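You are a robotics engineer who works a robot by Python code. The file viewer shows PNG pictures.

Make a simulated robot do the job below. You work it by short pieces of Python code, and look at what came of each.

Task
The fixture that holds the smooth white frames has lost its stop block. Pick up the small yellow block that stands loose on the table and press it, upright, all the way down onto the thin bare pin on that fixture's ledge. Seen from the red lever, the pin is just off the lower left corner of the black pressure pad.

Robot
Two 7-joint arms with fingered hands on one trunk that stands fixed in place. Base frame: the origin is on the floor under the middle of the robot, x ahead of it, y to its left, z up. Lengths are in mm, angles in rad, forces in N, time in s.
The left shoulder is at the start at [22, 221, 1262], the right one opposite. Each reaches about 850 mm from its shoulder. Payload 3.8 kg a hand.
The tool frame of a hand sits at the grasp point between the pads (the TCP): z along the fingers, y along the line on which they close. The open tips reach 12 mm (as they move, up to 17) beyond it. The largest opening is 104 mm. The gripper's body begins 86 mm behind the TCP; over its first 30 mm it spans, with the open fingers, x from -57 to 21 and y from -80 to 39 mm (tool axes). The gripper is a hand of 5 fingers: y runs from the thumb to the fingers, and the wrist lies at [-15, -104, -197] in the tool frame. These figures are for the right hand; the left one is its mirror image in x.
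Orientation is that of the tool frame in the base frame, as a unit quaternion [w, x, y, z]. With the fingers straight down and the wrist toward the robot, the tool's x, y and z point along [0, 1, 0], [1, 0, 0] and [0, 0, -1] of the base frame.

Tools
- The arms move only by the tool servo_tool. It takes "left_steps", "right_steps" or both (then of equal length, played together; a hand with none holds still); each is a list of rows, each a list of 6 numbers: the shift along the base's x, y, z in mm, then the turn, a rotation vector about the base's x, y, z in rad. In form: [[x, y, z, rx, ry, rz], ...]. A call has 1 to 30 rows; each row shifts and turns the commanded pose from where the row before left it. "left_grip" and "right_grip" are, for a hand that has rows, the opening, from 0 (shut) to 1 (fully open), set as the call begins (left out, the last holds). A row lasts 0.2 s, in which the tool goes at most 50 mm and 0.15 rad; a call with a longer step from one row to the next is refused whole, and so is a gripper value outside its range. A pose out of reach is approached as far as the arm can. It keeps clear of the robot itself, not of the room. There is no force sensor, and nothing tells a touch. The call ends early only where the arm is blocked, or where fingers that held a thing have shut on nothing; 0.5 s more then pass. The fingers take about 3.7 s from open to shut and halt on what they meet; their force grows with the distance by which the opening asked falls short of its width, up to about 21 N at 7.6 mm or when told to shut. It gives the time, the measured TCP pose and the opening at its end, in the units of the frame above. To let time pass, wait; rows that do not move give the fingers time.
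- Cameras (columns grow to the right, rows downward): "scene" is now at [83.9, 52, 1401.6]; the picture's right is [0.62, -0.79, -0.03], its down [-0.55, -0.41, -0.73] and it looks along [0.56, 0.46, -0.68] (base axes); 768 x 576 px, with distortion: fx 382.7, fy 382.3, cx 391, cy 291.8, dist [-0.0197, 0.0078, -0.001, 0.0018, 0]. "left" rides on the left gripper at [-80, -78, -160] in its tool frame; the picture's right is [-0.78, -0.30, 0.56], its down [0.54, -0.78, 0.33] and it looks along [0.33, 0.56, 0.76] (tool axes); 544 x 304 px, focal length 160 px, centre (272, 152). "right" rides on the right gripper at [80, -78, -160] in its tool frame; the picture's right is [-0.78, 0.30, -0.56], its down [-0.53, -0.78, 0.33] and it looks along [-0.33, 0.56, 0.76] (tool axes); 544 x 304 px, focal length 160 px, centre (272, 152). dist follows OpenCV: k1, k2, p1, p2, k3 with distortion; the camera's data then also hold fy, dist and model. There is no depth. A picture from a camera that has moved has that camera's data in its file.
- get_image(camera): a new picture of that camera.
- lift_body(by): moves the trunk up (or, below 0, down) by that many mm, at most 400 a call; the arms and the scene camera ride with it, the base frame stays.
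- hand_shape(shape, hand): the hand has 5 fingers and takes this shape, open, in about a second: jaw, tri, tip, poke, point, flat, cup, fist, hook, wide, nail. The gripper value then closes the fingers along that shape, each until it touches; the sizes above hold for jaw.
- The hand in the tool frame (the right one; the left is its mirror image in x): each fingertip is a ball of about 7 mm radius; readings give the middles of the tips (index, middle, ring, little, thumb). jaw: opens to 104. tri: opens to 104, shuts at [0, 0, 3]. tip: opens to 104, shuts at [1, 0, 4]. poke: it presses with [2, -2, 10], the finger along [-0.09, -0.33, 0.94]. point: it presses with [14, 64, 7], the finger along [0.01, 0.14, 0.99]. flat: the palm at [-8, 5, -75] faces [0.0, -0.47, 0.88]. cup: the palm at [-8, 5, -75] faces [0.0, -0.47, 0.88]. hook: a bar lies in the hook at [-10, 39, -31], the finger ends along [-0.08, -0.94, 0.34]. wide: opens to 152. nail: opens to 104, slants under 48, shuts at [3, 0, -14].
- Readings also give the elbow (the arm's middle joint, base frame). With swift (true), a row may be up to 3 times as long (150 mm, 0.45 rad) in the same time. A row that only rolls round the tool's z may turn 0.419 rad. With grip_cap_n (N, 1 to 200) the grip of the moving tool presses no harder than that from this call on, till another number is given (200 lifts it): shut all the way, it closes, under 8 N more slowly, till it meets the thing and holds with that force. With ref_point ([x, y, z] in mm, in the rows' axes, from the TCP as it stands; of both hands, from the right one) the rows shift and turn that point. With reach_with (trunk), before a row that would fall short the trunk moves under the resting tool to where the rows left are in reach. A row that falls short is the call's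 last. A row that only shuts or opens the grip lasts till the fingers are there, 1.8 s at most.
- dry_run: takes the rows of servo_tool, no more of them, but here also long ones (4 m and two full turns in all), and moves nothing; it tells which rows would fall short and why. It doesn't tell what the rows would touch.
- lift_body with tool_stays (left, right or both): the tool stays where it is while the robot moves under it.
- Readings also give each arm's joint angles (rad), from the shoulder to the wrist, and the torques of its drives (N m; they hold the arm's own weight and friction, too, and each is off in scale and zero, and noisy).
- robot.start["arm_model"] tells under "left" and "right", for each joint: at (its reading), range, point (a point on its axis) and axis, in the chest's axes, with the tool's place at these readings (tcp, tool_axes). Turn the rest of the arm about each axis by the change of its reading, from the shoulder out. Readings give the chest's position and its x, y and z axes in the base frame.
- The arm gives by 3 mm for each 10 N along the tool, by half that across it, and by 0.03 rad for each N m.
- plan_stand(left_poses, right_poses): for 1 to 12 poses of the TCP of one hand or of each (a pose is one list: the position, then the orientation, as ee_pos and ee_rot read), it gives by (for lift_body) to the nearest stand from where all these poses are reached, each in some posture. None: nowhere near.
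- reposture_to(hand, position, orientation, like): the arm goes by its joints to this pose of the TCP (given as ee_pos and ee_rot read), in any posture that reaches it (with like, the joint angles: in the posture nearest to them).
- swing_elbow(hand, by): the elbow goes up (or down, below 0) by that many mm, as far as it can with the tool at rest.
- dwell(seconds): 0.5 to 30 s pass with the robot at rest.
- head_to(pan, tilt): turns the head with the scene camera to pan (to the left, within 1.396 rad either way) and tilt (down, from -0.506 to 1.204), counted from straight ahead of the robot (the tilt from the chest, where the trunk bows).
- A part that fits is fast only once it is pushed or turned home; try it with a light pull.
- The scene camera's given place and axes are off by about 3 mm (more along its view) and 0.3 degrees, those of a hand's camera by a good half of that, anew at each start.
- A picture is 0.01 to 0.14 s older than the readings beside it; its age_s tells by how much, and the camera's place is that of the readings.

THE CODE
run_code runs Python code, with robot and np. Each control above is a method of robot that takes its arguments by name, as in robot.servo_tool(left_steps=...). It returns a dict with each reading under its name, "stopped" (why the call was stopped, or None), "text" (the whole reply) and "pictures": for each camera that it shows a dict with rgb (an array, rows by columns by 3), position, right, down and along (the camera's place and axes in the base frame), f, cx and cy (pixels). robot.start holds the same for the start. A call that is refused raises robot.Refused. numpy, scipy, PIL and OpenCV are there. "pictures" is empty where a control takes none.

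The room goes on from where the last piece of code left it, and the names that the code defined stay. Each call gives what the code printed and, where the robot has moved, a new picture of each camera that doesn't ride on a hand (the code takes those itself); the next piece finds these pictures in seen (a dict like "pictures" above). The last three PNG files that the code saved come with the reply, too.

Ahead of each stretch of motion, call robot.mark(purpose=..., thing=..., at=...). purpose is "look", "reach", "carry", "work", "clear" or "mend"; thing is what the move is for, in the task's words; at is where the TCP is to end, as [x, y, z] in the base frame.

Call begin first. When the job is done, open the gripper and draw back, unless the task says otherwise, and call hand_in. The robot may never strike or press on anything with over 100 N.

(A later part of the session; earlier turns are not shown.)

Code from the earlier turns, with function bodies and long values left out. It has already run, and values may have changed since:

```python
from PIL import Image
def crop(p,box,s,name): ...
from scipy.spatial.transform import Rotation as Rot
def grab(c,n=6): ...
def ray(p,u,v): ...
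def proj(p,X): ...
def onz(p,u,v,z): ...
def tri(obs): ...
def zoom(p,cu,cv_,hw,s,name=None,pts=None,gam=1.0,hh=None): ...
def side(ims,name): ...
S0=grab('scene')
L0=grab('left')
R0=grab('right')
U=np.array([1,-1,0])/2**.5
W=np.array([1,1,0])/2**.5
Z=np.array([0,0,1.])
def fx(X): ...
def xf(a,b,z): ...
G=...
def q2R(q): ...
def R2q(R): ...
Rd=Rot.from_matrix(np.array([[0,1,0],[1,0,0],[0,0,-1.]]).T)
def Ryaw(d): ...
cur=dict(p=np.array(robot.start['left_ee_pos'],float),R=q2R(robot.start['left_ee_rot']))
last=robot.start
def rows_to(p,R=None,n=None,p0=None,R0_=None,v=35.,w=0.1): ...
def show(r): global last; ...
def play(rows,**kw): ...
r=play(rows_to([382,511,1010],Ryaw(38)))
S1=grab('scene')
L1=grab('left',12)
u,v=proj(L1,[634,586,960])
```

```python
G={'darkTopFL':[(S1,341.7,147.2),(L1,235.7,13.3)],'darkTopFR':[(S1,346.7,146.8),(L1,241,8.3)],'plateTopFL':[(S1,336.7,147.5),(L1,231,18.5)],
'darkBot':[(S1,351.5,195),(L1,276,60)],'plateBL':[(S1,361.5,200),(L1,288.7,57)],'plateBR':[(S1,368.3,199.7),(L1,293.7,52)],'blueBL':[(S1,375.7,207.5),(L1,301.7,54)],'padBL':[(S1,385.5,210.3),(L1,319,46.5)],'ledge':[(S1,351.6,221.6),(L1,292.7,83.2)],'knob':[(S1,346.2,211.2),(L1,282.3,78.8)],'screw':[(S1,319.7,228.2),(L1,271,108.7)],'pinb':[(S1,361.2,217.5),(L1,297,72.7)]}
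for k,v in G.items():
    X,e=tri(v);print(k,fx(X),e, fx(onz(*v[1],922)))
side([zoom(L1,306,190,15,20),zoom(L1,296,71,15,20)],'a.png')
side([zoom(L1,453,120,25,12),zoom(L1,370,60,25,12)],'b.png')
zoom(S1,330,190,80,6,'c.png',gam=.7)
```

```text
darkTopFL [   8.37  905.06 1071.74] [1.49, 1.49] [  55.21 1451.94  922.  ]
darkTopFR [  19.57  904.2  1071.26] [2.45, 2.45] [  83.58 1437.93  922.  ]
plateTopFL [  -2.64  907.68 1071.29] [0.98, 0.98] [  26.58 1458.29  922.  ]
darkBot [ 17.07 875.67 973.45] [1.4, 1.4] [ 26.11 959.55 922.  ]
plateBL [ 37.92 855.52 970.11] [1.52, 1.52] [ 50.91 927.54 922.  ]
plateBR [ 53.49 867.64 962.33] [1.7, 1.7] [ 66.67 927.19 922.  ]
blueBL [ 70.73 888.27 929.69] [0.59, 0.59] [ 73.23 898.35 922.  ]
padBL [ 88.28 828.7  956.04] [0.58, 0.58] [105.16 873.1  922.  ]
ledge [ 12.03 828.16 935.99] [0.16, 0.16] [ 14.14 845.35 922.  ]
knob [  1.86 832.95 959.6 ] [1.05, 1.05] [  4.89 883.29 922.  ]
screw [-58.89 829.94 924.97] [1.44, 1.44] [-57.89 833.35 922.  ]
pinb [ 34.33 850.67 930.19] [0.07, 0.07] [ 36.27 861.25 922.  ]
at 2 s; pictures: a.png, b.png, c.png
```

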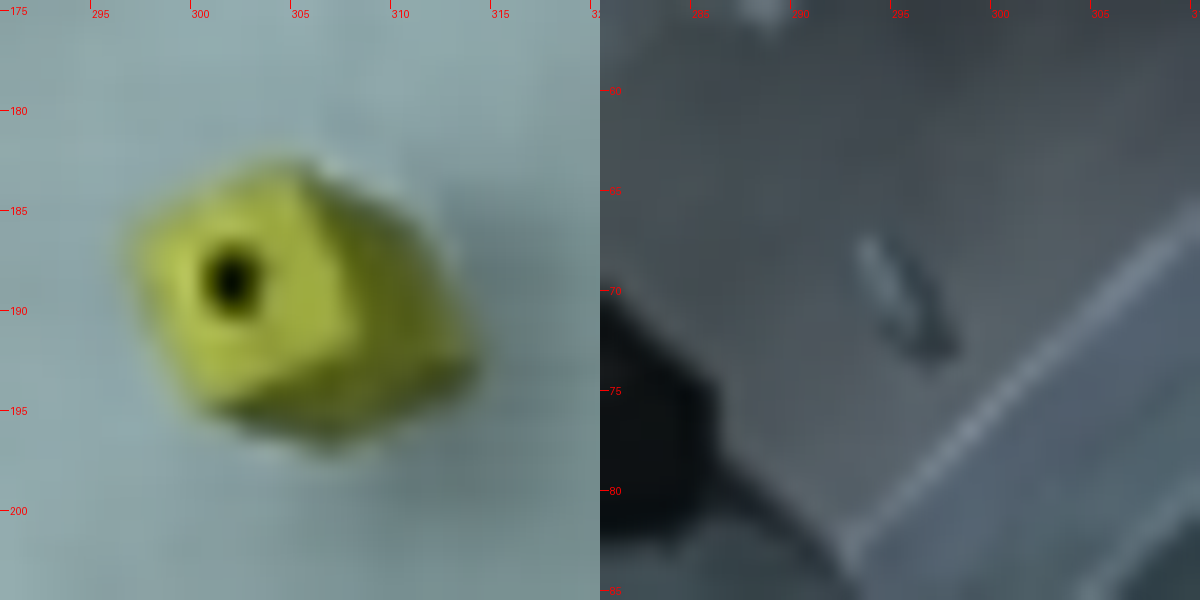

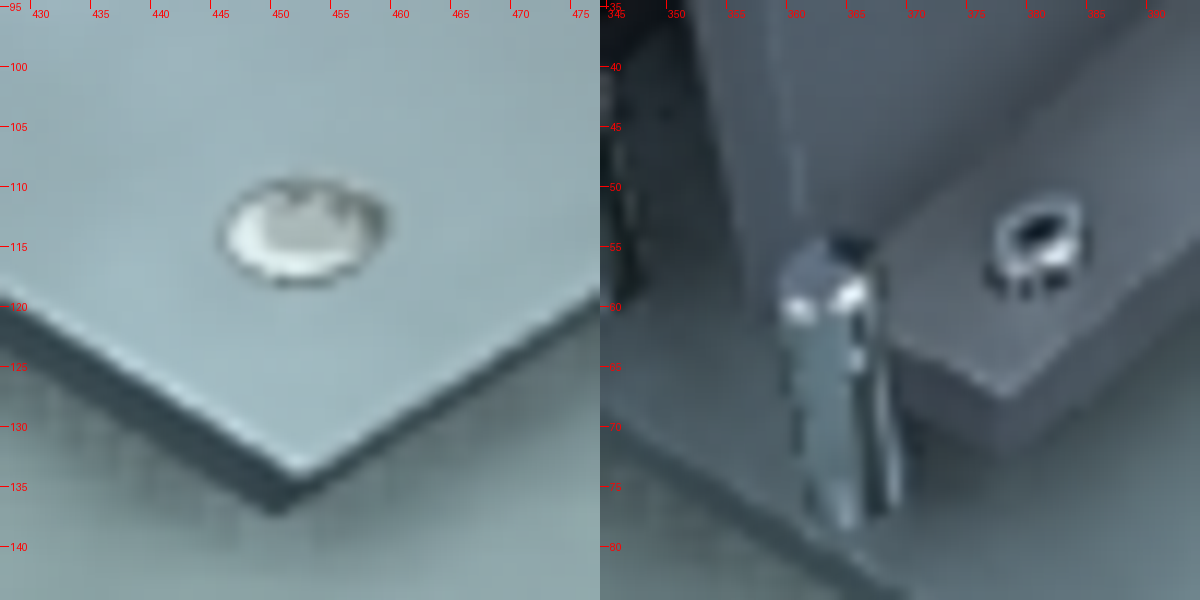

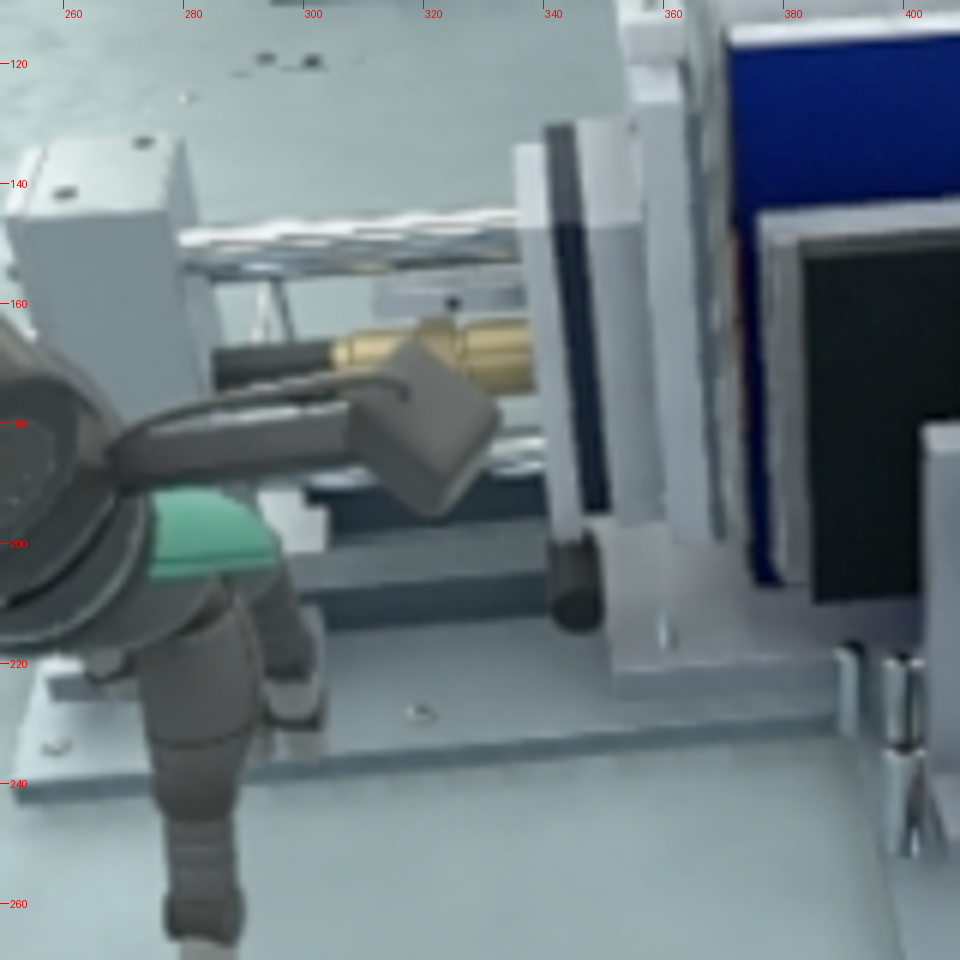

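```python
def multi(Xs,cams,hw=12,s=10,name='a.png',gam=.8):
    o=Image.new('RGB',(2*hw*s*len(Xs),2*hw*s*len(cams)))
    for j,p in enumerate(cams):
        for i,X in enumerate(Xs):
            u,v=proj(p,X)
            if -5<u<p['rgb'].shape[1]+5 and -5<v<p['rgb'].shape[0]+5: o.paste(zoom(p,u,v,hw,s,gam=gam),(i*2*hw*s,j*2*hw*s))
    o.save(name)
Xa=tri([(S1,414.5,243),(L1,381.3,53.8),(R0,17,88)])[0]
Xb=tri([(S1,439.5,224.5),(L1,403.5,7.5),(R0,60,72.5)])[0]
Xc=onz(S1,319.7,228.2,908)
Xd=tri([(S1,325,160),(L1,232.7,45.3)])[0]
Xe=tri([(S1,260.3,141.7),(L1,171,75)])[0]
print([fx(x) for x in (Xa,Xb,Xc,Xd,Xe)])
multi([Xa,Xb,Xc,Xd,Xe],[S1,L0,L1,R0])
Xf=onz(S1,146,263,899);Xg=onz(S1,186,189.5,899);Xh=tri([(S1,464,193.5),(L0,273,79),(R0,84,48)])[0];Xi=tri([(S1,423,181),(L0,255.3,96.5)])[0];Xj=onz(S0,296,215,925)
multi([Xf,Xg,Xh,Xi,Xj],[S0,L0,L1,R0],name='b.png')
```

```text
[array([139.95, 741.75, 924.28]), array([196.67, 764.57, 947.63]), array([-63.3 , 856.15, 908.  ]), array([ -32.88,  948.59, 1027.68]), array([-166.15,  943.78, 1082.59])]
at 2 s; pictures: a.png, b.png
```

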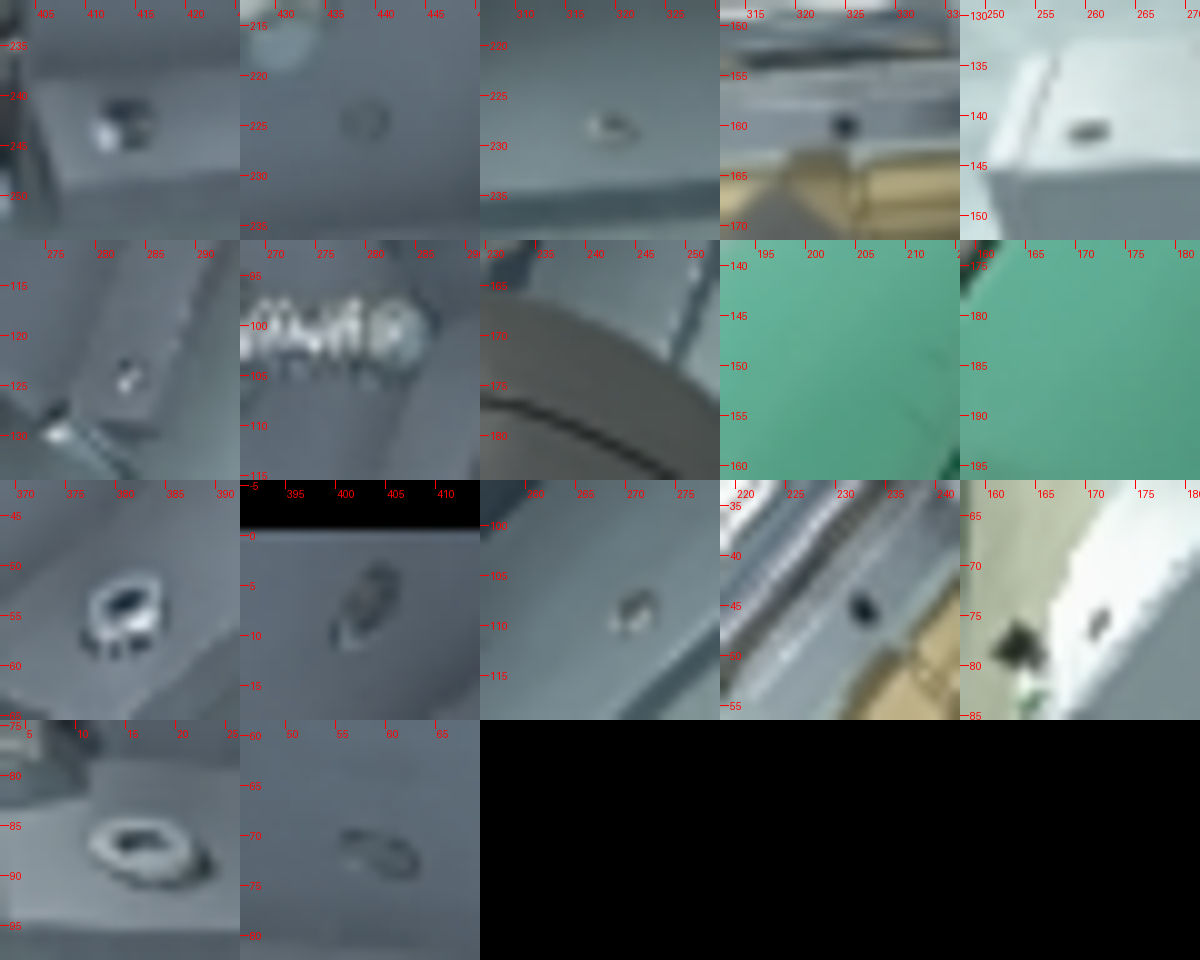

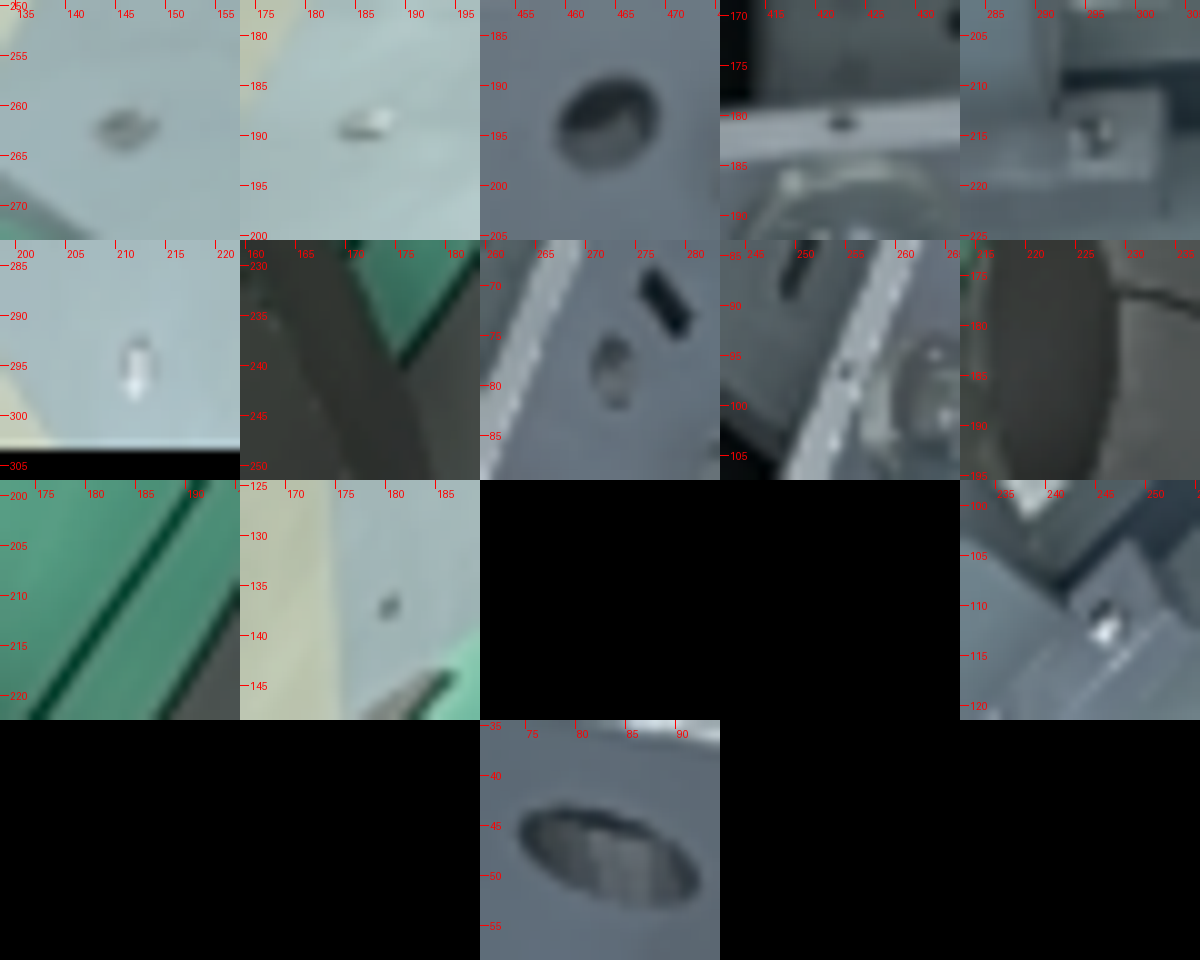

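```python
from scipy.optimize import least_squares
from scipy.ndimage import map_coordinates, gaussian_filter
CAM={'S':(S1,'s'),'L0':(L0,'l'),'L1':(L1,'l'),'R0':(R0,'r')}
def corr(p,x):
    q=dict(p); B=np.stack([p['right'],p['down'],p['along']],1)
    uu,_,vv=np.linalg.svd(B); B=uu@vv
    q['position']=p['position']+B@x[:3]; B=B@Rot.from_rotvec(np.radians(x[3:])).as_matrix()
    q['right'],q['down'],q['along']=B.T; q['cx']=p['cx']-.5;q['cy']=p['cy']-.5
    return q
def pj(p,X):
    d=np.asarray(X,float)-p['position']; z=d@p['along']; x=d@p['right']/z; y=d@p['down']/z
    if 'dist' in p:
        k1,k2,p1,p2,k3=p['dist']; r2=x*x+y*y; g=1+k1*r2+k2*r2*r2
        x,y=x*g+2*p1*x*y+p2*(r2+2*x*x),y*g+p1*(r2+2*y*y)+2*p2*x*y
    return np.stack([p['f']*x+p['cx'],p.get('fy',p['f'])*y+p['cy']],-1)
def edge(p,A,B,rng=1.3):
    A=np.array(A,float);B=np.array(B,float);L=np.linalg.norm(B-A);t=(B-A)/L;n=np.array([-t[1],t[0]])
    im=p['f32']; out=[]
    k=max(1,int(L//10))
    for i in range(k):
        s=np.linspace(i/k,(i+1)/k,15)*L; o=np.arange(-rng-1,rng+1.01,.05)
        Q=A+s[:,None,None]*t+o[None,:,None]*n
        pr=np.stack([map_coordinates(im[...,c],[Q[...,1],Q[...,0]],order=3).mean(0) for c in range(3)],-1)
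        g=np.linalg.norm(pr[20:]-pr[:-20],axis=1); oo=o[10:-10]; m=np.abs(oo)<=rng
        j=np.argmax(np.where(m,g,0))
        if abs(oo[j])<rng-.06: out.append(A+s.mean()*t+oo[j]*n)
    return np.array(out)
PT={'hole':{'S':(300.5,286.9),'L0':(286.3,203.9),'L1':(302.1,188.5)},
's1':{'S':(416.3,292.7),'L0':(321.7,134.4),'R0':(12.0,161.9),'L1':(452.7,113.9)},
's2':{'S':(560,278.4),'L0':(348,51.8),'R0':(192.2,140.7)},
'h1':{'S':(550.2,301.2),'L0':(366.9,60.3),'R0':(177.3,165.7)},
'h2':{'S':(576.4,344.2),'L0':(413.8,52.5),'R0':(187.6,204.8)},
'b':{'S':(439,224.5),'L1':(402,7.1),'R0':(58.7,71.9)},
'c':{'S':(319.7,228.3),'L1':(270.8,108.7)},
'd':{'S':(324.9,160),'L1':(232.8,45.5)},
'e':{'S':(260.3,141.7),'L1':(171.4,75.7)},
'f':{'S':(146,262.6),'L0':(212.2,295.3)},
'g':{'S':(186.3,188.9),'L1':(180.4,137.2)},
'h':{'S':(464.2,193.8),'L0':(272.6,78.6),'R0':(83.3,48.2)},
'i':{'S':(422.7,180.8),'L0':(255.1,96.7)}}
PZ={'s1':'zb','s2':'zb','c':'zb2','f':'zt','g':'zt'}
par=dict(th=0.,zt=899.,zb=907.,zb2=908.,a1=101.,b1=589.,a2=422.,b2=835.,bl=850.,zl=922.,al=12.,bp=875.,apl=38.,apr=54.,zpb=962.,zpt=1124.,ad1=8.,ad2=19.,bd=905.,zd1=955.,zd2=1071.,apad=88.,bpad=835.,zpad0=955.,zpad1=1084.,abl=72.,bbl=892.,zbl=1132.,ad0=-3.)
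# edge: (a,b,z) with None along the edge
ED=[(('a1',None,'zb'),{'L1':[(380,89.5),(445,130)],'L0':[(290,137),(322,141.2)],'S':[(400.5,265),(406.5,297)]}),
((None,'b1','zb'),{'L1':[(458,131),(535,82.5)],'L0':[(328,137),(350,65)],'S':[(415,301),(565,285.5)],'R0':[(5,174.7),(190,147.7)]}),
((None,'b1','zt'),{'S':[(415,304.7),(520,294.2)]}),
(('a1',None,'zt'),{'L1':[(380,93),(445,134.5)]}),
((None,'b2','zb2'),{'L1':[(265,124.5),(327,66)],'S':[(305,236),(385,228.5)],'L0':[(254.8,156),(248.5,171)]}),
((None,'b2','zt'),{'L1':[(266,127),(328,68.5)],'S':[(305,239),(385,231.7)],'L0':[(256.5,156),(250,171)]}),
((None,'bl','zl'),{'L1':[(294,82),(314,63.3)],'S':[(353,221.6),(380,219.2)]}),
((None,'bl','zb2'),{'L1':[(297,85),(317,66.3)],'S':[(354,226.7),(380,224.4)]}),
(('apr','bp',None),{'L1':[(267,4),(292,49)],'S':[(363.2,130),(368.2,197)]}),
(('apl','bp',None),{'L1':[(254,4),(279,41)],'S':[(357,150),(360.5,192)]}),
((None,'bp','zpb'),{'L1':[(289.5,56.3),(293,53)],'S':[(362,200),(367.5,199.8)]}),
((None,'bp','zpt'),{'S':[(356.5,126.5),(362,126.3)],'L0':[(199.3,115.3),(197.7,119)]}),
(('ad1','bd',None),{'L1':[(238,16.5),(271,60)],'S':[(342,150),(346.7,193)]}),
(('ad2','bd',None),{'L1':[(243,11.5),(274.5,57)],'S':[(347,150),(351.3,193)]}),
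((None,'bd','zd1'),{'L1':[(273.5,62.2),(275.7,60.2)],'S':[(347.5,195),(350.5,195)]}),
((None,'bd','zd2'),{'L1':[(236.5,12.6),(240,9.3)],'S':[(342.5,147),(346,146.8)]}),
(('apad','bpad',None),{'L1':[(300.5,4),(317,43)],'S':[(383.6,156),(385.4,207)],'L0':[(226,113),(246,126.5)]}),
((None,'bpad','zpad0'),{'L1':[(321,45),(334,32.8)],'S':[(387,210),(400,209)]}),
((None,'bbl','zbl'),{'S':[(375,117),(400,115)],'L0':[(198.5,105),(213,74)]}),
(('abl','bbl',None),{'L1':[(277,4),(286,24)],'S':[(371.7,120),(374,175)],'L0':[(199,109),(211,117)]}),
]
def meas_edges(ED):
    return [(e,c,edge(CAM[c][0],*ab)) for e,d in ED for c,ab in d.items()]
EM=meas_edges(ED)
def fw(v,th):
    t=np.radians(th-45);c,s=np.cos(t),np.sin(t); a,b=v[0]-34,v[1]-860
    return xf(34,860,0)+np.array([a*c-b*s,a*s+b*c,v[2]])
def BA(verbose=True):
    pk=list(par);ck=list(CAM);mk=['s','l','r'];tk=list(PT)
    x0=np.r_[[par[k] for k in pk],np.zeros(6*(3+len(ck))),np.concatenate([tri([(CAM[c][0],*uv) for c,uv in PT[k].items()])[0] for k in tk])]
    def un(x):
        v=dict(zip(pk,x));i=len(pk);m={k:x[i+6*j:i+6*j+6] for j,k in enumerate(mk+ck)};i+=6*(3+len(ck))
        return v,m,{c:corr(CAM[c][0],m[CAM[c][1]]+m[c]) for c in ck},dict(zip(tk,x[i:].reshape(-1,3)))
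    def res(x,pr=False):
        v,m,C,X=un(x);r=[m['s']/[2.5,2.5,4,.25,.25,.25],m['l']/[1.5,1.5,2.5,.15,.15,.15],m['r']/[1.5,1.5,2.5,.15,.15,.15]]
        r+=[m[c]/[.2,.2,.2,.04,.04,.04] for c in ck]; r.append((x[:len(pk)]-x0[:len(pk)])/100)
        for k in tk:
            for c,uv in PT[k].items():
                e=pj(C[c],X[k])-uv; r.append(e/.25)
                if pr and np.abs(e).max()>.4: print(k,c,e)
            if k in PZ: r.append([(X[k][2]-v[PZ[k]]-.5)/.7])
        for e,c,Q in EM:
            if len(Q)==0: continue
            A=fw([v[k] if k else 0 for k in e],v['th']);B=fw([v[k] if k else 1000 for k in e],v['th'])
            n=np.cross(A-C[c]['position'],B-C[c]['position']);n/=np.linalg.norm(n)
            D=np.array([ray(C[c],*q)[1] for q in Q]);D/=(D@C[c]['along'])[:,None]
            d=D@n*C[c]['f']/np.hypot(n@C[c]['right'],n@C[c]['down'])
            r.append(d/(.2*max(1,len(Q)/2)**.5))
            if pr and np.abs(d).max()>.35: print(e,c,d)
        return np.concatenate(r)
    s=least_squares(res,x0,loss='soft_l1',f_scale=1.5,x_scale='jac',max_nfev=40)
    sd=np.sqrt(np.diag(np.linalg.inv(s.jac.T@s.jac)))
    v,m,C,X=un(s.x)
    if verbose:
        res(s.x,True);print('cost',s.cost,len(s.fun)-len(s.x))
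        print({k:(round(float(v[k]),1),round(float(sd[i]),1)) for i,k in enumerate(pk)});print({k:m[k] for k in mk});print({k:fx(X[k]) for k in X})
    return v,m,C,X
print([(e,c) for e,c,Q in EM if len(Q)==0])
V,M,C,XP=BA()
print('pin',fx(onz(C['S'],361.2,217.3,V['zl'])),fx(onz(C['L1'],297,72.6,V['zl'])),'hole',XP['hole'])
print('knob',fx(tri([(C['S'],346.2,211.2),(C['L1'],282.3,78.8)])[0]))
```

```text
[]
s2 S [0.55 0.05]
s2 L0 [-0.12  0.63]
(None, 'bl', 'zl') L1 [ 0.27 -0.98]
('apl', 'bp', None) L1 [-2.18  0.3   0.28  0.31]
(None, 'bp', 'zpb') L1 [0.37]
(None, 'bp', 'zpb') S [-0.44]
('abl', 'bbl', None) L0 [-0.79]
cost 48.05517028643531 221
{'th': (-0.0, 0.2), 'zt': (887.1, 2.2), 'zb': (898.2, 2.1), 'zb2': (897.1, 2.2), 'a1': (104.8, 1.2), 'b1': (592.2, 1.0), 'a2': (422.0, 100.0), 'b2': (837.5, 1.7), 'bl': (857.1, 1.9), 'zl': (910.4, 2.2), 'al': (12.0, 100.0), 'bp': (880.1, 2.8), 'apl': (41.0, 1.2), 'apr': (56.7, 1.2), 'zpb': (951.8, 2.7), 'zpt': (1117.2, 2.1), 'ad1': (8.6, 1.1), 'ad2': (20.6, 1.1), 'bd': (900.4, 3.3), 'zd1': (955.1, 2.7), 'zd2': (1070.1, 2.1), 'apad': (91.0, 1.3), 'bpad': (841.5, 2.2), 'zpad0': (943.1, 2.4), 'zpad1': (1084.0, 100.0), 'abl': (72.4, 1.3), 'bbl': (898.5, 3.2), 'zbl': (1127.7, 2.1), 'ad0': (-3.0, 100.0)}
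{'s': array([-0.73,  0.11, -1.01, -0.22,  0.22, -0.18]), 'l': array([-0.5 , -0.63,  2.63,  0.1 ,  0.06,  0.03]), 'r': array([ 0.56, -1.46,  3.02,  0.11,  0.05,  0.1 ])}
{'hole': array([-91.89, 640.42, 917.5 ]), 's1': array([124.53, 612.15, 899.42]), 's2': array([410.36, 612.17, 899.11]), 'h1': array([358.22, 547.09, 907.75]), 'h2': array([358.25, 446.78, 908.1 ]), 'b': array([199.27, 770.66, 941.8 ]), 'c': array([-61.55, 861.12, 897.63]), 'd': array([ -30.95,  926.02, 1032.84]), 'e': array([-161.29,  928.92, 1082.57]), 'f': array([-441.95,  802.11,  887.78]), 'g': array([-441.09, 1133.29,  887.65]), 'h': array([ 246.61,  770.89, 1010.33]), 'i': array([ 161.67,  777.62, 1042.01])}
pin [ 37.58 873.47 910.36] [ 38.63 874.73 910.36] hole [387.87 517.82 917.5 ]
knob [  3.86 864.16 935.23]
at 2 s; pictures: none, as the robot has not moved
```

```python
def RB(face,tau):
    w=np.array([np.cos(np.radians(face)),np.sin(np.radians(face)),0]);u=np.array([w[1],-w[0],0]);t=np.radians(tau)
    return Rot.from_matrix(np.stack([np.cos(t)*w+np.sin(t)*Z,u,np.sin(t)*w-np.cos(t)*Z],1))
AM=robot.start['arm_model']['left']
def fk(q,chest=None,axes=None):
    chest=np.array(last['chest position'] if chest is None else chest);A=np.array(last['chest axes'] if axes is None else axes).T
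    R=np.eye(3);t=np.zeros(3);pts=[];ax=[]
    for i in range(7):
        p=np.array(AM['point'][i]);a=np.array(AM['axis'][i]);pts.append(chest+A@(R@p+t));ax.append(A@R@a)
        Ri=Rot.from_rotvec(a*(q[i]-AM['at'][i])).as_matrix(); t=t+R@(p-Ri@p);R=R@Ri
    return chest+A@(R@AM['tcp']+t),Rot.from_matrix(A@R@np.array(AM['tool_axes']).T),np.array(pts),np.array(ax)
def jac(q):
    p,R,pts,ax=fk(q);return np.r_[np.cross(ax,p-pts).T/1000,ax.T]
def ikpath(q,poses):
    q=np.array(q,float)
    for p,R in poses:
        for i in range(120):
            a,b,_,_=fk(q);e=np.r_[(p-a)/1000,(R*b.inv()).as_rotvec()];n=np.linalg.norm(e*[4,4,4,1,1,1])
            q+=np.linalg.pinv(jac(q))@e*min(1,.04/max(n,1e-9))
        print(q,'elbow',fk(q)[2][3],'wrist',fk(q)[2][5])
    return q
def dry(poses):
    rows=[];p,R=cur['p'],cur['R']
    for a,b in poses: rows.append([float(x) for x in np.r_[a-p,(b*R.inv()).as_rotvec()]]);p,R=a,b
    print(robot.dry_run(left_steps=rows)['text'])
for tau in (40,50):
    Rg=RB(38,tau);g=np.array([387,517,912.]);Rp=RB(45,tau)
    poses=[(g-Rg.apply([0,0,65]),Rg),(g,Rg),(xf(38,800,960),Rp),(xf(38,874,950),Rp),(xf(38,874,925),Rp)]
    dry(poses);ikpath(last['left_joint angles'],poses)
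r=robot.hand_shape(shape='tip',hand='left');show(r)
L2=grab('left',8);crop(L2,(0,0,544,304),2,'a.png')
```

```text
every row is in reach
left fingertips at the last pose, as now bent (base frame): [[684.0, 548.0, 919.0], [694.0, 557.0, 929.0], [702.0, 564.0, 943.0], [700.0, 565.0, 967.0], [604.0, 634.0, 923.0]]
[-1.18  0.92  0.95  2.1   1.58 -0.51 -1.41] elbow [-121.13  468.13 1192.55] wrist [ 198.83  502.73 1122.47]
[-1.03  1.08  0.71  1.86  1.73 -0.4  -1.58] elbow [ -75.3   487.13 1184.47] wrist [ 231.75  528.45 1072.67]
[-1.31  1.93  0.81  1.25  2.41 -0.2  -1.59] elbow [ 146.47  486.34 1269.07] wrist [ 437.06  531.26 1120.67]
[-1.73  2.21  1.26  0.58  2.73 -0.51 -2.01] elbow [ 212.45  438.49 1214.35] wrist [ 489.37  583.56 1110.65]
[-1.82  2.28  1.34  0.45  2.8  -0.54 -2.1 ] elbow [ 222.94  423.06 1193.99] wrist [ 489.37  583.55 1085.65]
every row is in reach
left fingertips at the last pose, as now bent (base frame): [[685.0, 549.0, 918.0], [694.0, 556.0, 931.0], [700.0, 561.0, 946.0], [694.0, 560.0, 970.0], [604.0, 634.0, 924.0]]
[-1.68  1.03  1.1   2.16  0.81 -0.   -0.64] elbow [-106.64  485.17 1267.72] wrist [ 171.95  481.69 1092.06]
[-1.51  1.22  0.91  1.91  0.83  0.07 -0.64] elbow [ -55.99  503.52 1242.69] wrist [ 211.18  512.35 1050.28]
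[ 1.3   1.32 -1.66  1.36  1.25 -0.14 -0.75] elbow [ 116.31  496.58 1228.03] wrist [ 418.61  512.77 1098.27]
[ 1.11  1.05 -1.3   0.82  2.2  -0.33 -1.89] elbow [ 174.67  459.36 1185.97] wrist [ 470.89  565.08 1088.19]
[ 1.03  0.98 -1.22  0.73  2.27 -0.33 -2.03] elbow [ 181.73  448.7  1169.64] wrist [ 470.89  565.07 1063.18]
stopped None t 3.2 pos [381.9, 511.0, 1009.0] cmd [ 382.  511. 1010.] roterr(deg) [-0.05  0.15  0.05] w 103.2
 tips [[-0.8, 58.5, 3.1], [8.7, -3.1, -41.9], [25.2, -8.0, -49.4], [36.9, -8.4, -56.2], [-0.9, -58.7, 2.2]]
 q [-0.543, 1.045, 0.681, 2.096, 0.733, -1.361, 0.824] tau [4.15, 8.85, 6.77, 2.74, -0.49, 0.55, 0.05] elbow [-29.5, 483.4, 1141.0] chest [-18.6, -0.1, 1263.4]
at 3 s; pictures: scene, a.png
```

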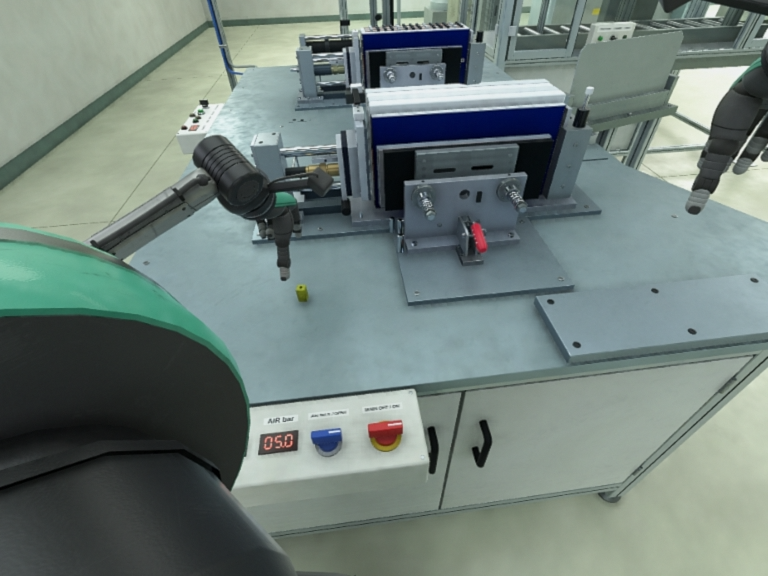

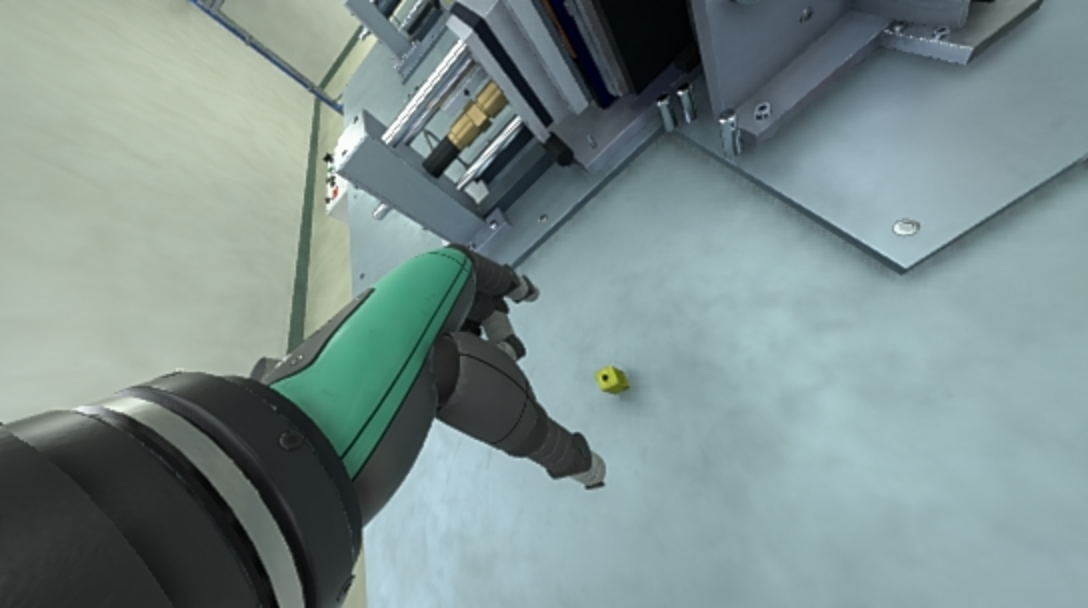

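```python
TAU=52
cor=[onz(C['L1'],u,v,XP['hole'][2]) for u,v in [(296.3,186.2),(305.2,182.2),(308.7,191.7),(300.2,195.3)]]
for i in range(4):
    d=cor[(i+1)%4]-cor[i];print(np.linalg.norm(d),np.degrees(np.arctan2(d[1],d[0]))%90)
Rg=RB(38,TAU);g=np.array([387,517,913.]);f38=np.array([np.cos(np.radians(38)),np.sin(np.radians(38)),0])
pre=g-38*f38+40*Z
rows=rows_to(pre,Rg,w=0.135)
t=robot.dry_run(left_steps=[[float(x) for x in r] for r in rows])['text'];print(len(rows),t)
if t.startswith('every row'):
    robot.mark(purpose='reach',thing='small yellow block',at=[385,515,913])
    r=play(rows,left_grip=0.38)
    S3=grab('scene');L3=grab('left',16);crop(L3,(0,0,544,304),2,'a.png')
    u,v=proj(L3,xf(38,874,940));zoom(L3,u,v,45,11,'b.png',gam=.7)
```

```text
17.156180559806526 33.281301111791954
16.49556430041884 33.14796289121733
15.699419567321232 33.44707246860497
16.60164841318866 38.18260588956655
17 every row is in reach
left fingertips at the last pose, as now bent (base frame): [[394.0, 449.0, 950.0], [334.0, 479.0, 986.0], [334.0, 485.0, 1003.0], [335.0, 487.0, 1016.0], [322.0, 541.0, 952.0]]
stopped None t 7.0 pos [358.1, 492.9, 952.1] cmd [357.06 493.6  953.  ] roterr(deg) [-0.12  0.08  0.3 ] w 40.3
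 tips [[-0.7, 26.9, 4.3], [8.9, -3.8, -46.8], [25.5, -7.3, -54.8], [35.2, -7.4, -61.9], [0.0, -27.0, 3.4]]
 q [-1.056, 0.777, 0.789, 2.128, 1.431, -0.375, -1.559] tau [-1.52, 3.83, 6.83, 3.58, 0.24, 0.99, 0.06] elbow [-140.5, 439.4, 1156.6] chest [-18.6, 0.0, 1263.2]
at 7 s; pictures: scene, a.png, b.png
```

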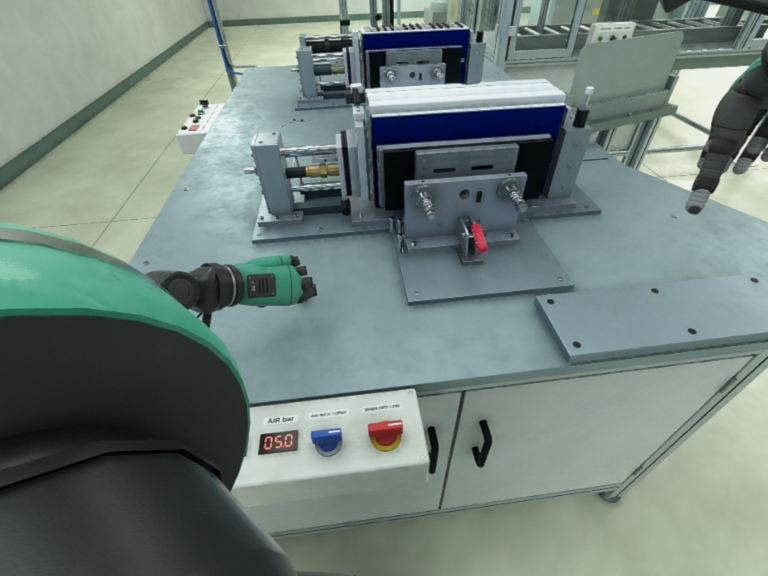

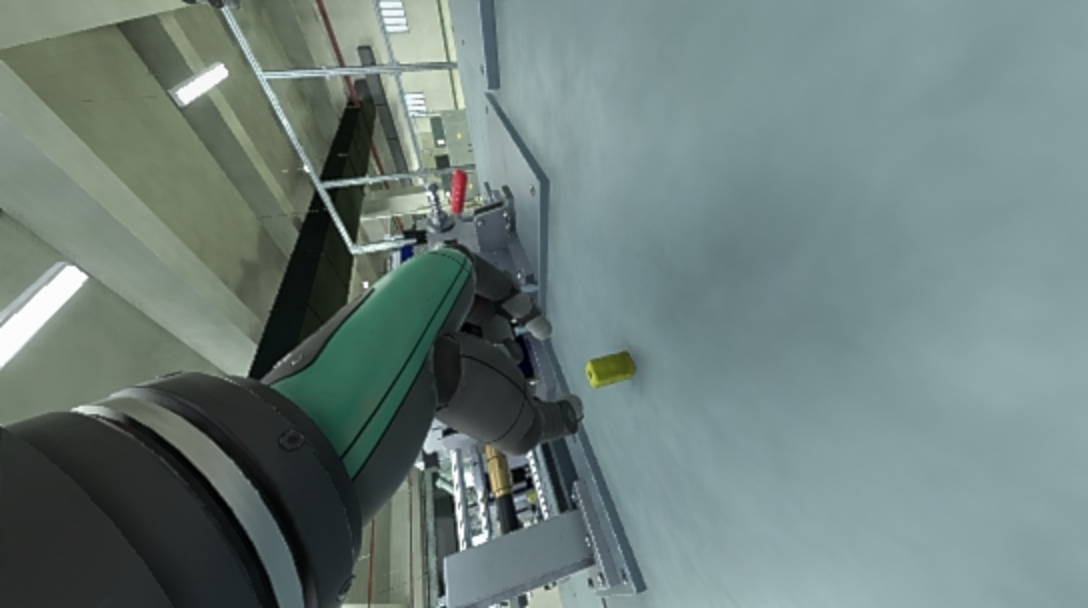

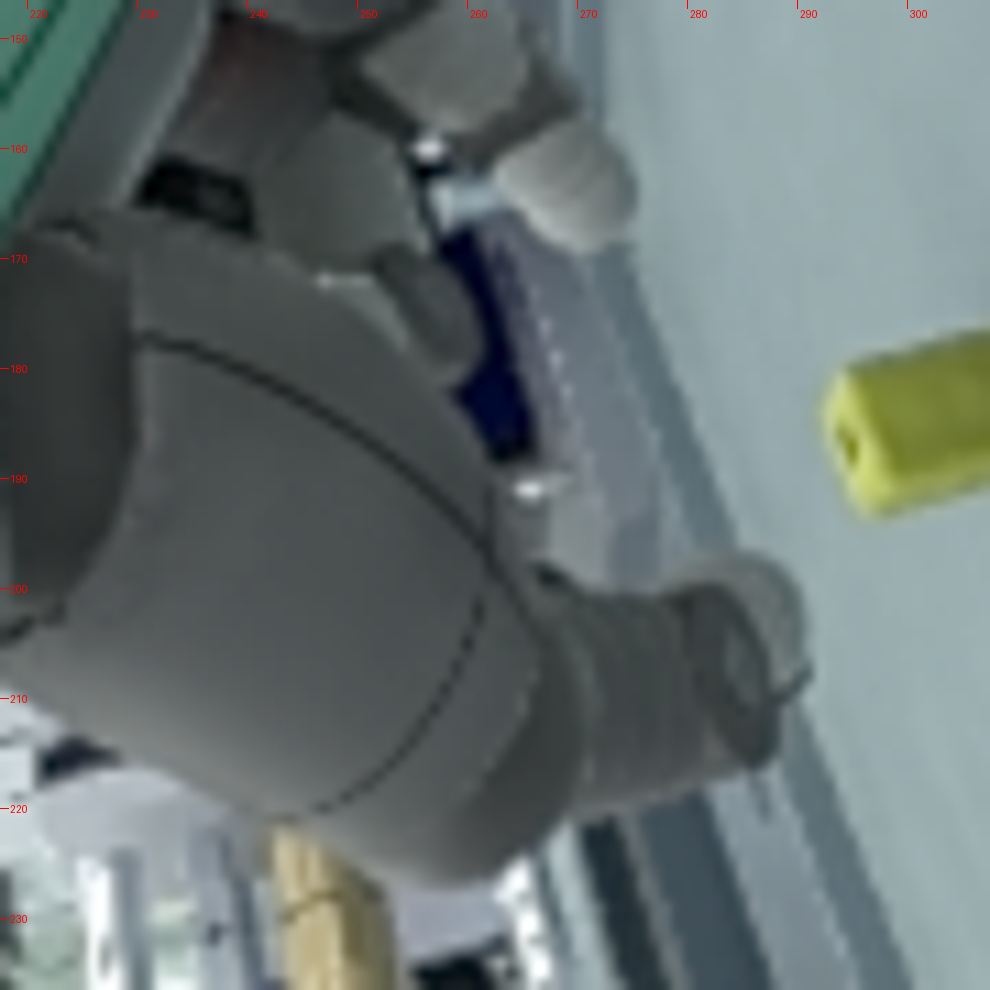

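```python
c3=corr(L3,M['l'])
def overlay(p,c,cu,cv_,hw,s,name,hh=None,extra=[],gam=.75):
    pts=[pj(c,X) for X in XP.values()]
    for e,rg in [(('a1',None,'zb'),(592,830)),((None,'b1','zb'),(105,428)),((None,'b1','zt'),(105,428)),(('a1',None,'zt'),(592,830)),((None,'b2','zb2'),(-220,100)),((None,'b2','zt'),(-220,100)),((None,'bl','zl'),(14,100)),((None,'bl','zb2'),(14,100))]+extra:
        for t in np.linspace(*rg,12): pts.append(pj(c,fw([V[k] if k else t for k in e],V['th'])))
    zoom(p,cu,cv_,hw,s,name,pts=np.array(pts),hh=hh,gam=gam)
overlay(L3,c3,260,90,50,7,'a.png',hh=75);overlay(L3,c3,275,230,60,7,'b.png',hh=72)
zoom(L3,305,185,20,22,'c.png',pts=pj(c3,XP['hole']))
```

```text
at 7 s; pictures: a.png, b.png, c.png
```

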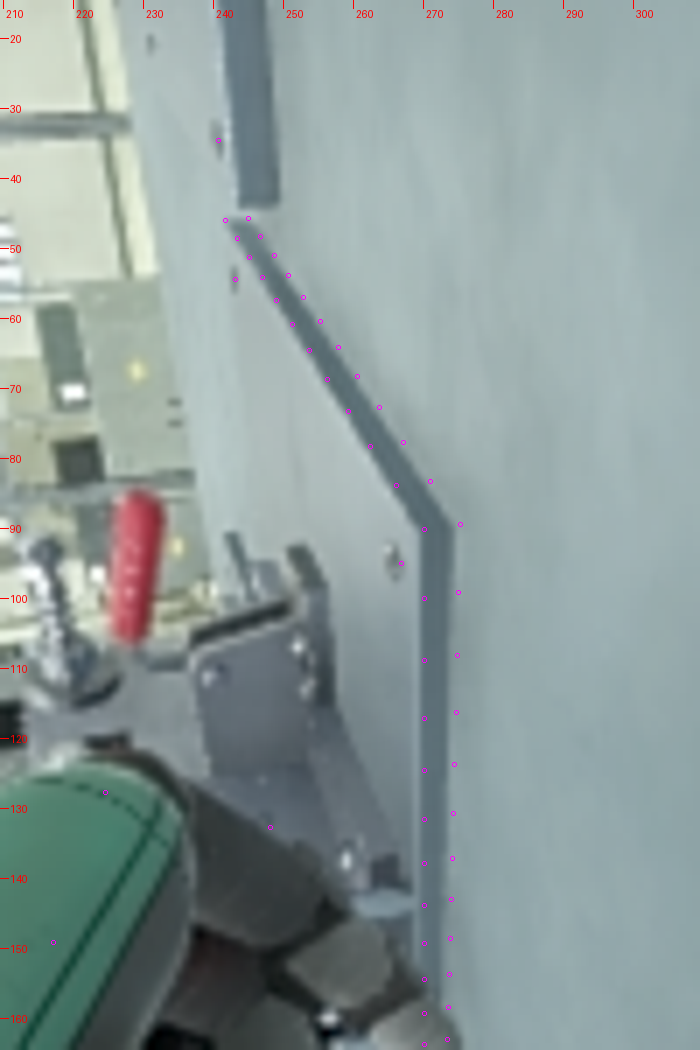

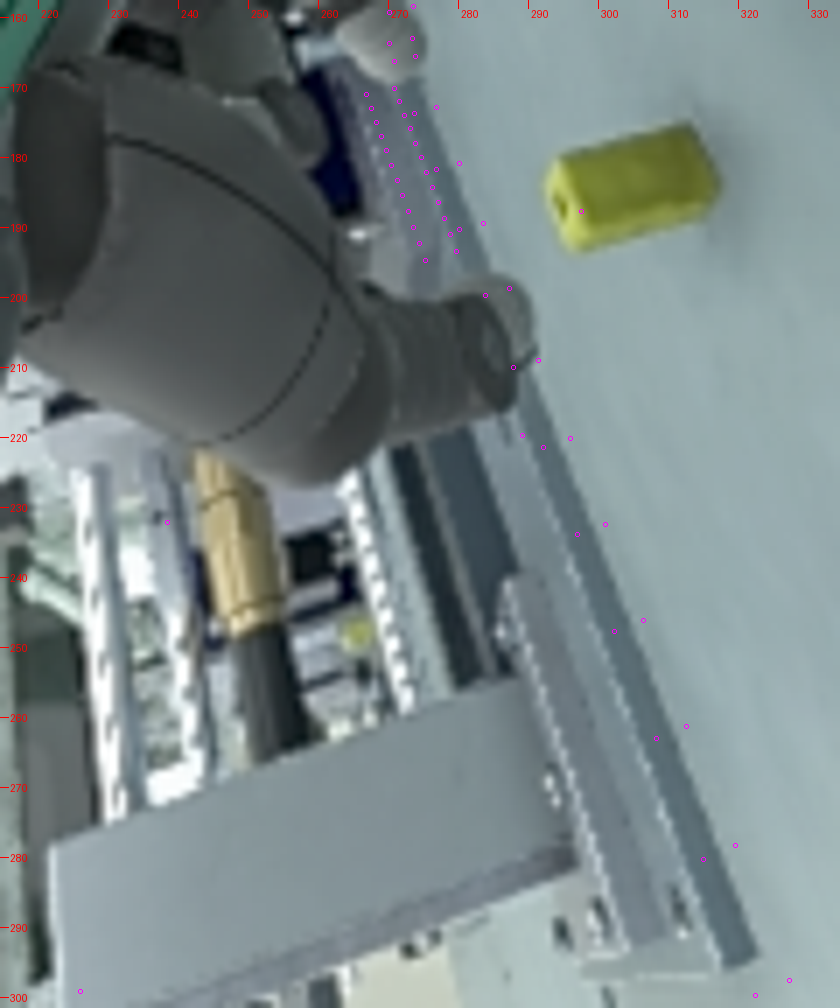

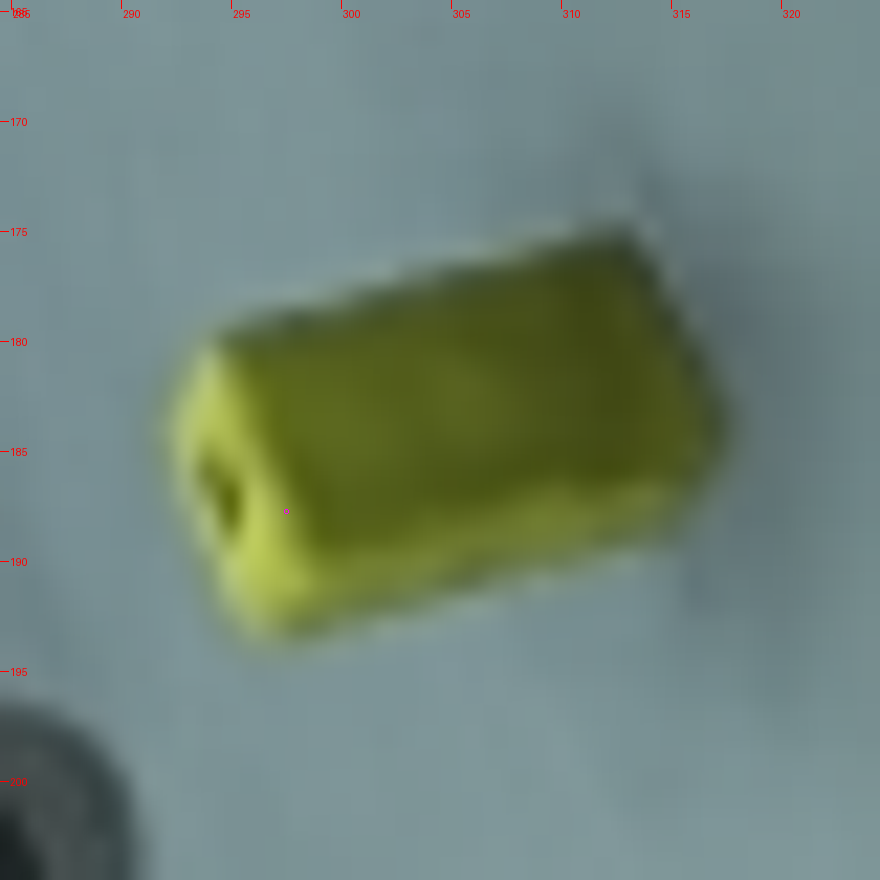

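```python
CAM['L3']=(L3,'l')
for k,uv in dict(hole=(294.6,186.8),s1=(265.8,94.6),s2=(243,54.4),h1=(240.4,34.3),h2=(231,20.7),d=(237,231.1),c=(286.7,219.2)).items(): PT[k]['L3']=uv
def added(e,c,ab):
    for ee,d in ED:
        if ee==e: d[c]=ab;return
    ED.append((e,{c:ab}))
added(('a1',None,'zb'),'L3',[(269.4,94),(269.3,135)]);added(('a1',None,'zt'),'L3',[(274.2,94),(273,140)])
added((None,'b1','zb'),'L3',[(244.5,50),(267,86)]);added((None,'b1','zt'),'L3',[(247.5,50),(272,86)])
added((None,'b2','zb2'),'L3',[(291,222),(316.5,291)]);added((None,'b2','zt'),'L3',[(294.3,221),(321.3,290)])
added((None,'bl','zl'),'L3',[(265.7,173),(272,196)])
par.update(V);EM=meas_edges(ED)
V,M,C,XP=BA()
print('pin',fx(onz(C['S'],361.2,217.3,V['zl'])),fx(onz(C['L1'],297,72.6,V['zl'])),'hole',XP['hole'])
X,e=tri([(C['S'],360.6,212.3),(C['L1'],294.2,67.6),(C['L3'],264.5,191)]);print('pintop',fx(X),e)
print('knob',fx(tri([(C['S'],346.2,211.2),(C['L1'],282.3,78.8)])[0]))

def rays(c,u0,v0,w,h,ss):
    uu,vv=np.meshgrid(u0-.5+(np.arange(w*ss)+.5)/ss,v0-.5+(np.arange(h*ss)+.5)/ss);return uu,vv
def polycov(Q,uu,vv,ss):
    Q=np.array(Q);A=np.sum(Q[:,0]*np.roll(Q[:,1],-1)-Q[:,1]*np.roll(Q[:,0],-1));sg=np.sign(A);m=1
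    for i in range(len(Q)):
        a,b=Q[i],Q[(i+1)%len(Q)];t=(b-a)/(np.linalg.norm(b-a)+1e-9)
        m=m*np.clip(sg*(t[0]*(vv-a[1])-t[1]*(uu-a[0]))*ss+.5,0,1)
    return m
def boxfaces(c,base,R,dim):
    out=[];h=np.array(dim)/2;ctr=base+R[:,2]*h[2]
    for ax in range(3):
        i,j=[k for k in range(3) if k!=ax]
        for s in (-1,1):
            fc=ctr+s*h[ax]*R[:,ax]
            if (c['position']-fc)@(s*R[:,ax])>0: out.append(pj(c,np.array([fc+a*h[i]*R[:,i]+b*h[j]*R[:,j] for a,b in [(-1,-1),(1,-1),(1,1),(-1,1)]])))
    return out
def down(m,sig,ss):
    m=gaussian_filter(m,sig*ss);return m.reshape(m.shape[0]//ss,ss,-1,ss).mean((1,3))
def boxres(c,win,base,R,dim,sig,mask=None,ret=False):
    u0,v0,w,h=win;ss=3;uu,vv=rays(c,u0,v0,w,h,ss)
    I=c['f32'][v0:v0+h,u0:u0+w];Y=I@[.299,.587,.114];Cb=Y-I[...,2]
    fs=[polycov(Q,uu,vv,ss) for Q in boxfaces(c,base,R,dim)]
    x,y=np.meshgrid(np.linspace(-1,1,w),np.linspace(-1,1,h));out=[];mods=[]
    mk=np.ones((h,w),bool) if mask is None else mask
    for ch,sg in ((Y,sig[0]),(Cb,sig[1])):
        F=[down(f,sg,ss) for f in fs];bg=1-sum(F);S=sum(F)
        A=np.stack(F+[S*x,S*y,bg,bg*x,bg*y,bg*x*x,bg*y*y,bg*x*y],-1)
        k=np.linalg.lstsq(A[mk],ch[mk],rcond=None)[0];out.append((A@k-ch)[mk]);mods.append((ch,A@k))
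    return mods if ret else np.concatenate(out)
C['S']['f32']=S0['f32']
wins={'S':(291,280,22,26),'L0':(279,196,20,17),'L1':(292,178,27,24),'L3':(288,170,34,28)}
def f(x):
    R=Rot.from_euler('z',x[3],degrees=True).as_matrix()
    return np.concatenate([boxres(C[c],w,x[:3]+x[7+2*i]*C[c]['right']+x[8+2*i]*C[c]['down'],R,x[4:7],(.5,1.0)) for i,(c,w) in enumerate(wins.items())]+[x[7:]*40])
s=least_squares(f,np.r_[XP['hole'][:2],V['zt'],35,16,16,30,np.zeros(8)],diff_step=None,jac='3-point',loss='soft_l1',f_scale=5)
print(s.x,np.sqrt(np.mean(s.fun**2)));BX=s.x
```

```text
s2 S [0.61 0.21]
s2 L0 [-0.05  0.82]
h2 L3 [  3.01 -37.14]
('a1', None, 'zb') L3 [-0.33 -0.39 -0.4  -0.4 ]
(None, 'bl', 'zl') L1 [ 0.38 -0.9 ]
(None, 'bl', 'zl') L3 [-1.18]
('apl', 'bp', None) L1 [-2.23  0.27  0.27  0.32]
(None, 'bp', 'zpb') L1 [0.39]
(None, 'bp', 'zpb') S [-0.48]
('abl', 'bbl', None) L0 [-1.]
cost 313.7175365199942 266
{'th': (0.2, 0.1), 'zt': (890.7, 1.2), 'zb': (901.1, 1.2), 'zb2': (901.0, 1.2), 'a1': (103.9, 1.2), 'b1': (591.3, 0.6), 'a2': (422.0, 100.0), 'b2': (834.7, 1.0), 'bl': (853.7, 1.1), 'zl': (914.8, 1.3), 'al': (12.0, 100.0), 'bp': (877.9, 2.4), 'apl': (40.3, 1.1), 'apr': (55.9, 1.1), 'zpb': (954.7, 1.9), 'zpt': (1119.4, 1.3), 'ad1': (8.1, 1.0), 'ad2': (20.1, 1.0), 'bd': (899.0, 3.0), 'zd1': (957.4, 2.0), 'zd2': (1072.1, 1.4), 'apad': (90.0, 1.2), 'bpad': (839.3, 1.7), 'zpad0': (946.2, 1.6), 'zpad1': (1084.0, 100.0), 'abl': (71.7, 1.2), 'bbl': (896.8, 2.9), 'zbl': (1129.8, 1.4), 'ad0': (-3.0, 100.0)}
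{'s': array([-0.27, -1.27, -0.6 , -0.19,  0.18, -0.34]), 'l': array([-0.32, -0.26,  0.88,  0.12,  0.  , -0.25]), 'r': array([ 0.52, -1.56,  1.32,  0.2 ,  0.04,  0.07])}
{'hole': array([-91.01, 638.27, 921.1 ]), 's1': array([124.18, 611.2 , 902.84]), 's2': array([408.86, 611.78, 902.73]), 'h1': array([356.79, 546.56, 911.84]), 'h2': array([356.65, 447.06, 913.37]), 'b': array([198.27, 769.47, 944.9 ]), 'c': array([-61.17, 856.25, 902.49]), 'd': array([ -31.3 ,  921.79, 1035.73]), 'e': array([-161.42,  925.68, 1084.59]), 'f': array([-438.86,  797.1 ,  891.43]), 'g': array([-439.07, 1126.64,  891.2 ]), 'h': array([ 245.41,  769.84, 1013.17]), 'i': array([ 160.72,  776.72, 1044.45])}
pin [ 37.05 869.35 914.75] [ 37.77 870.84 914.75] hole [386.97 515.67 921.1 ]
pintop [ 36.33 861.85 935.16] [1.92, 1.24, 0.89]
knob [  3.46 861.37 938.5 ]
[386.65 515.54 890.45  35.14  15.69  15.49  29.98   0.03  -0.11   0.55
   0.31   0.4   -0.14  -0.02   0.55] 7.472363709863876
at 7 s; pictures: none, as the robot has not moved
```

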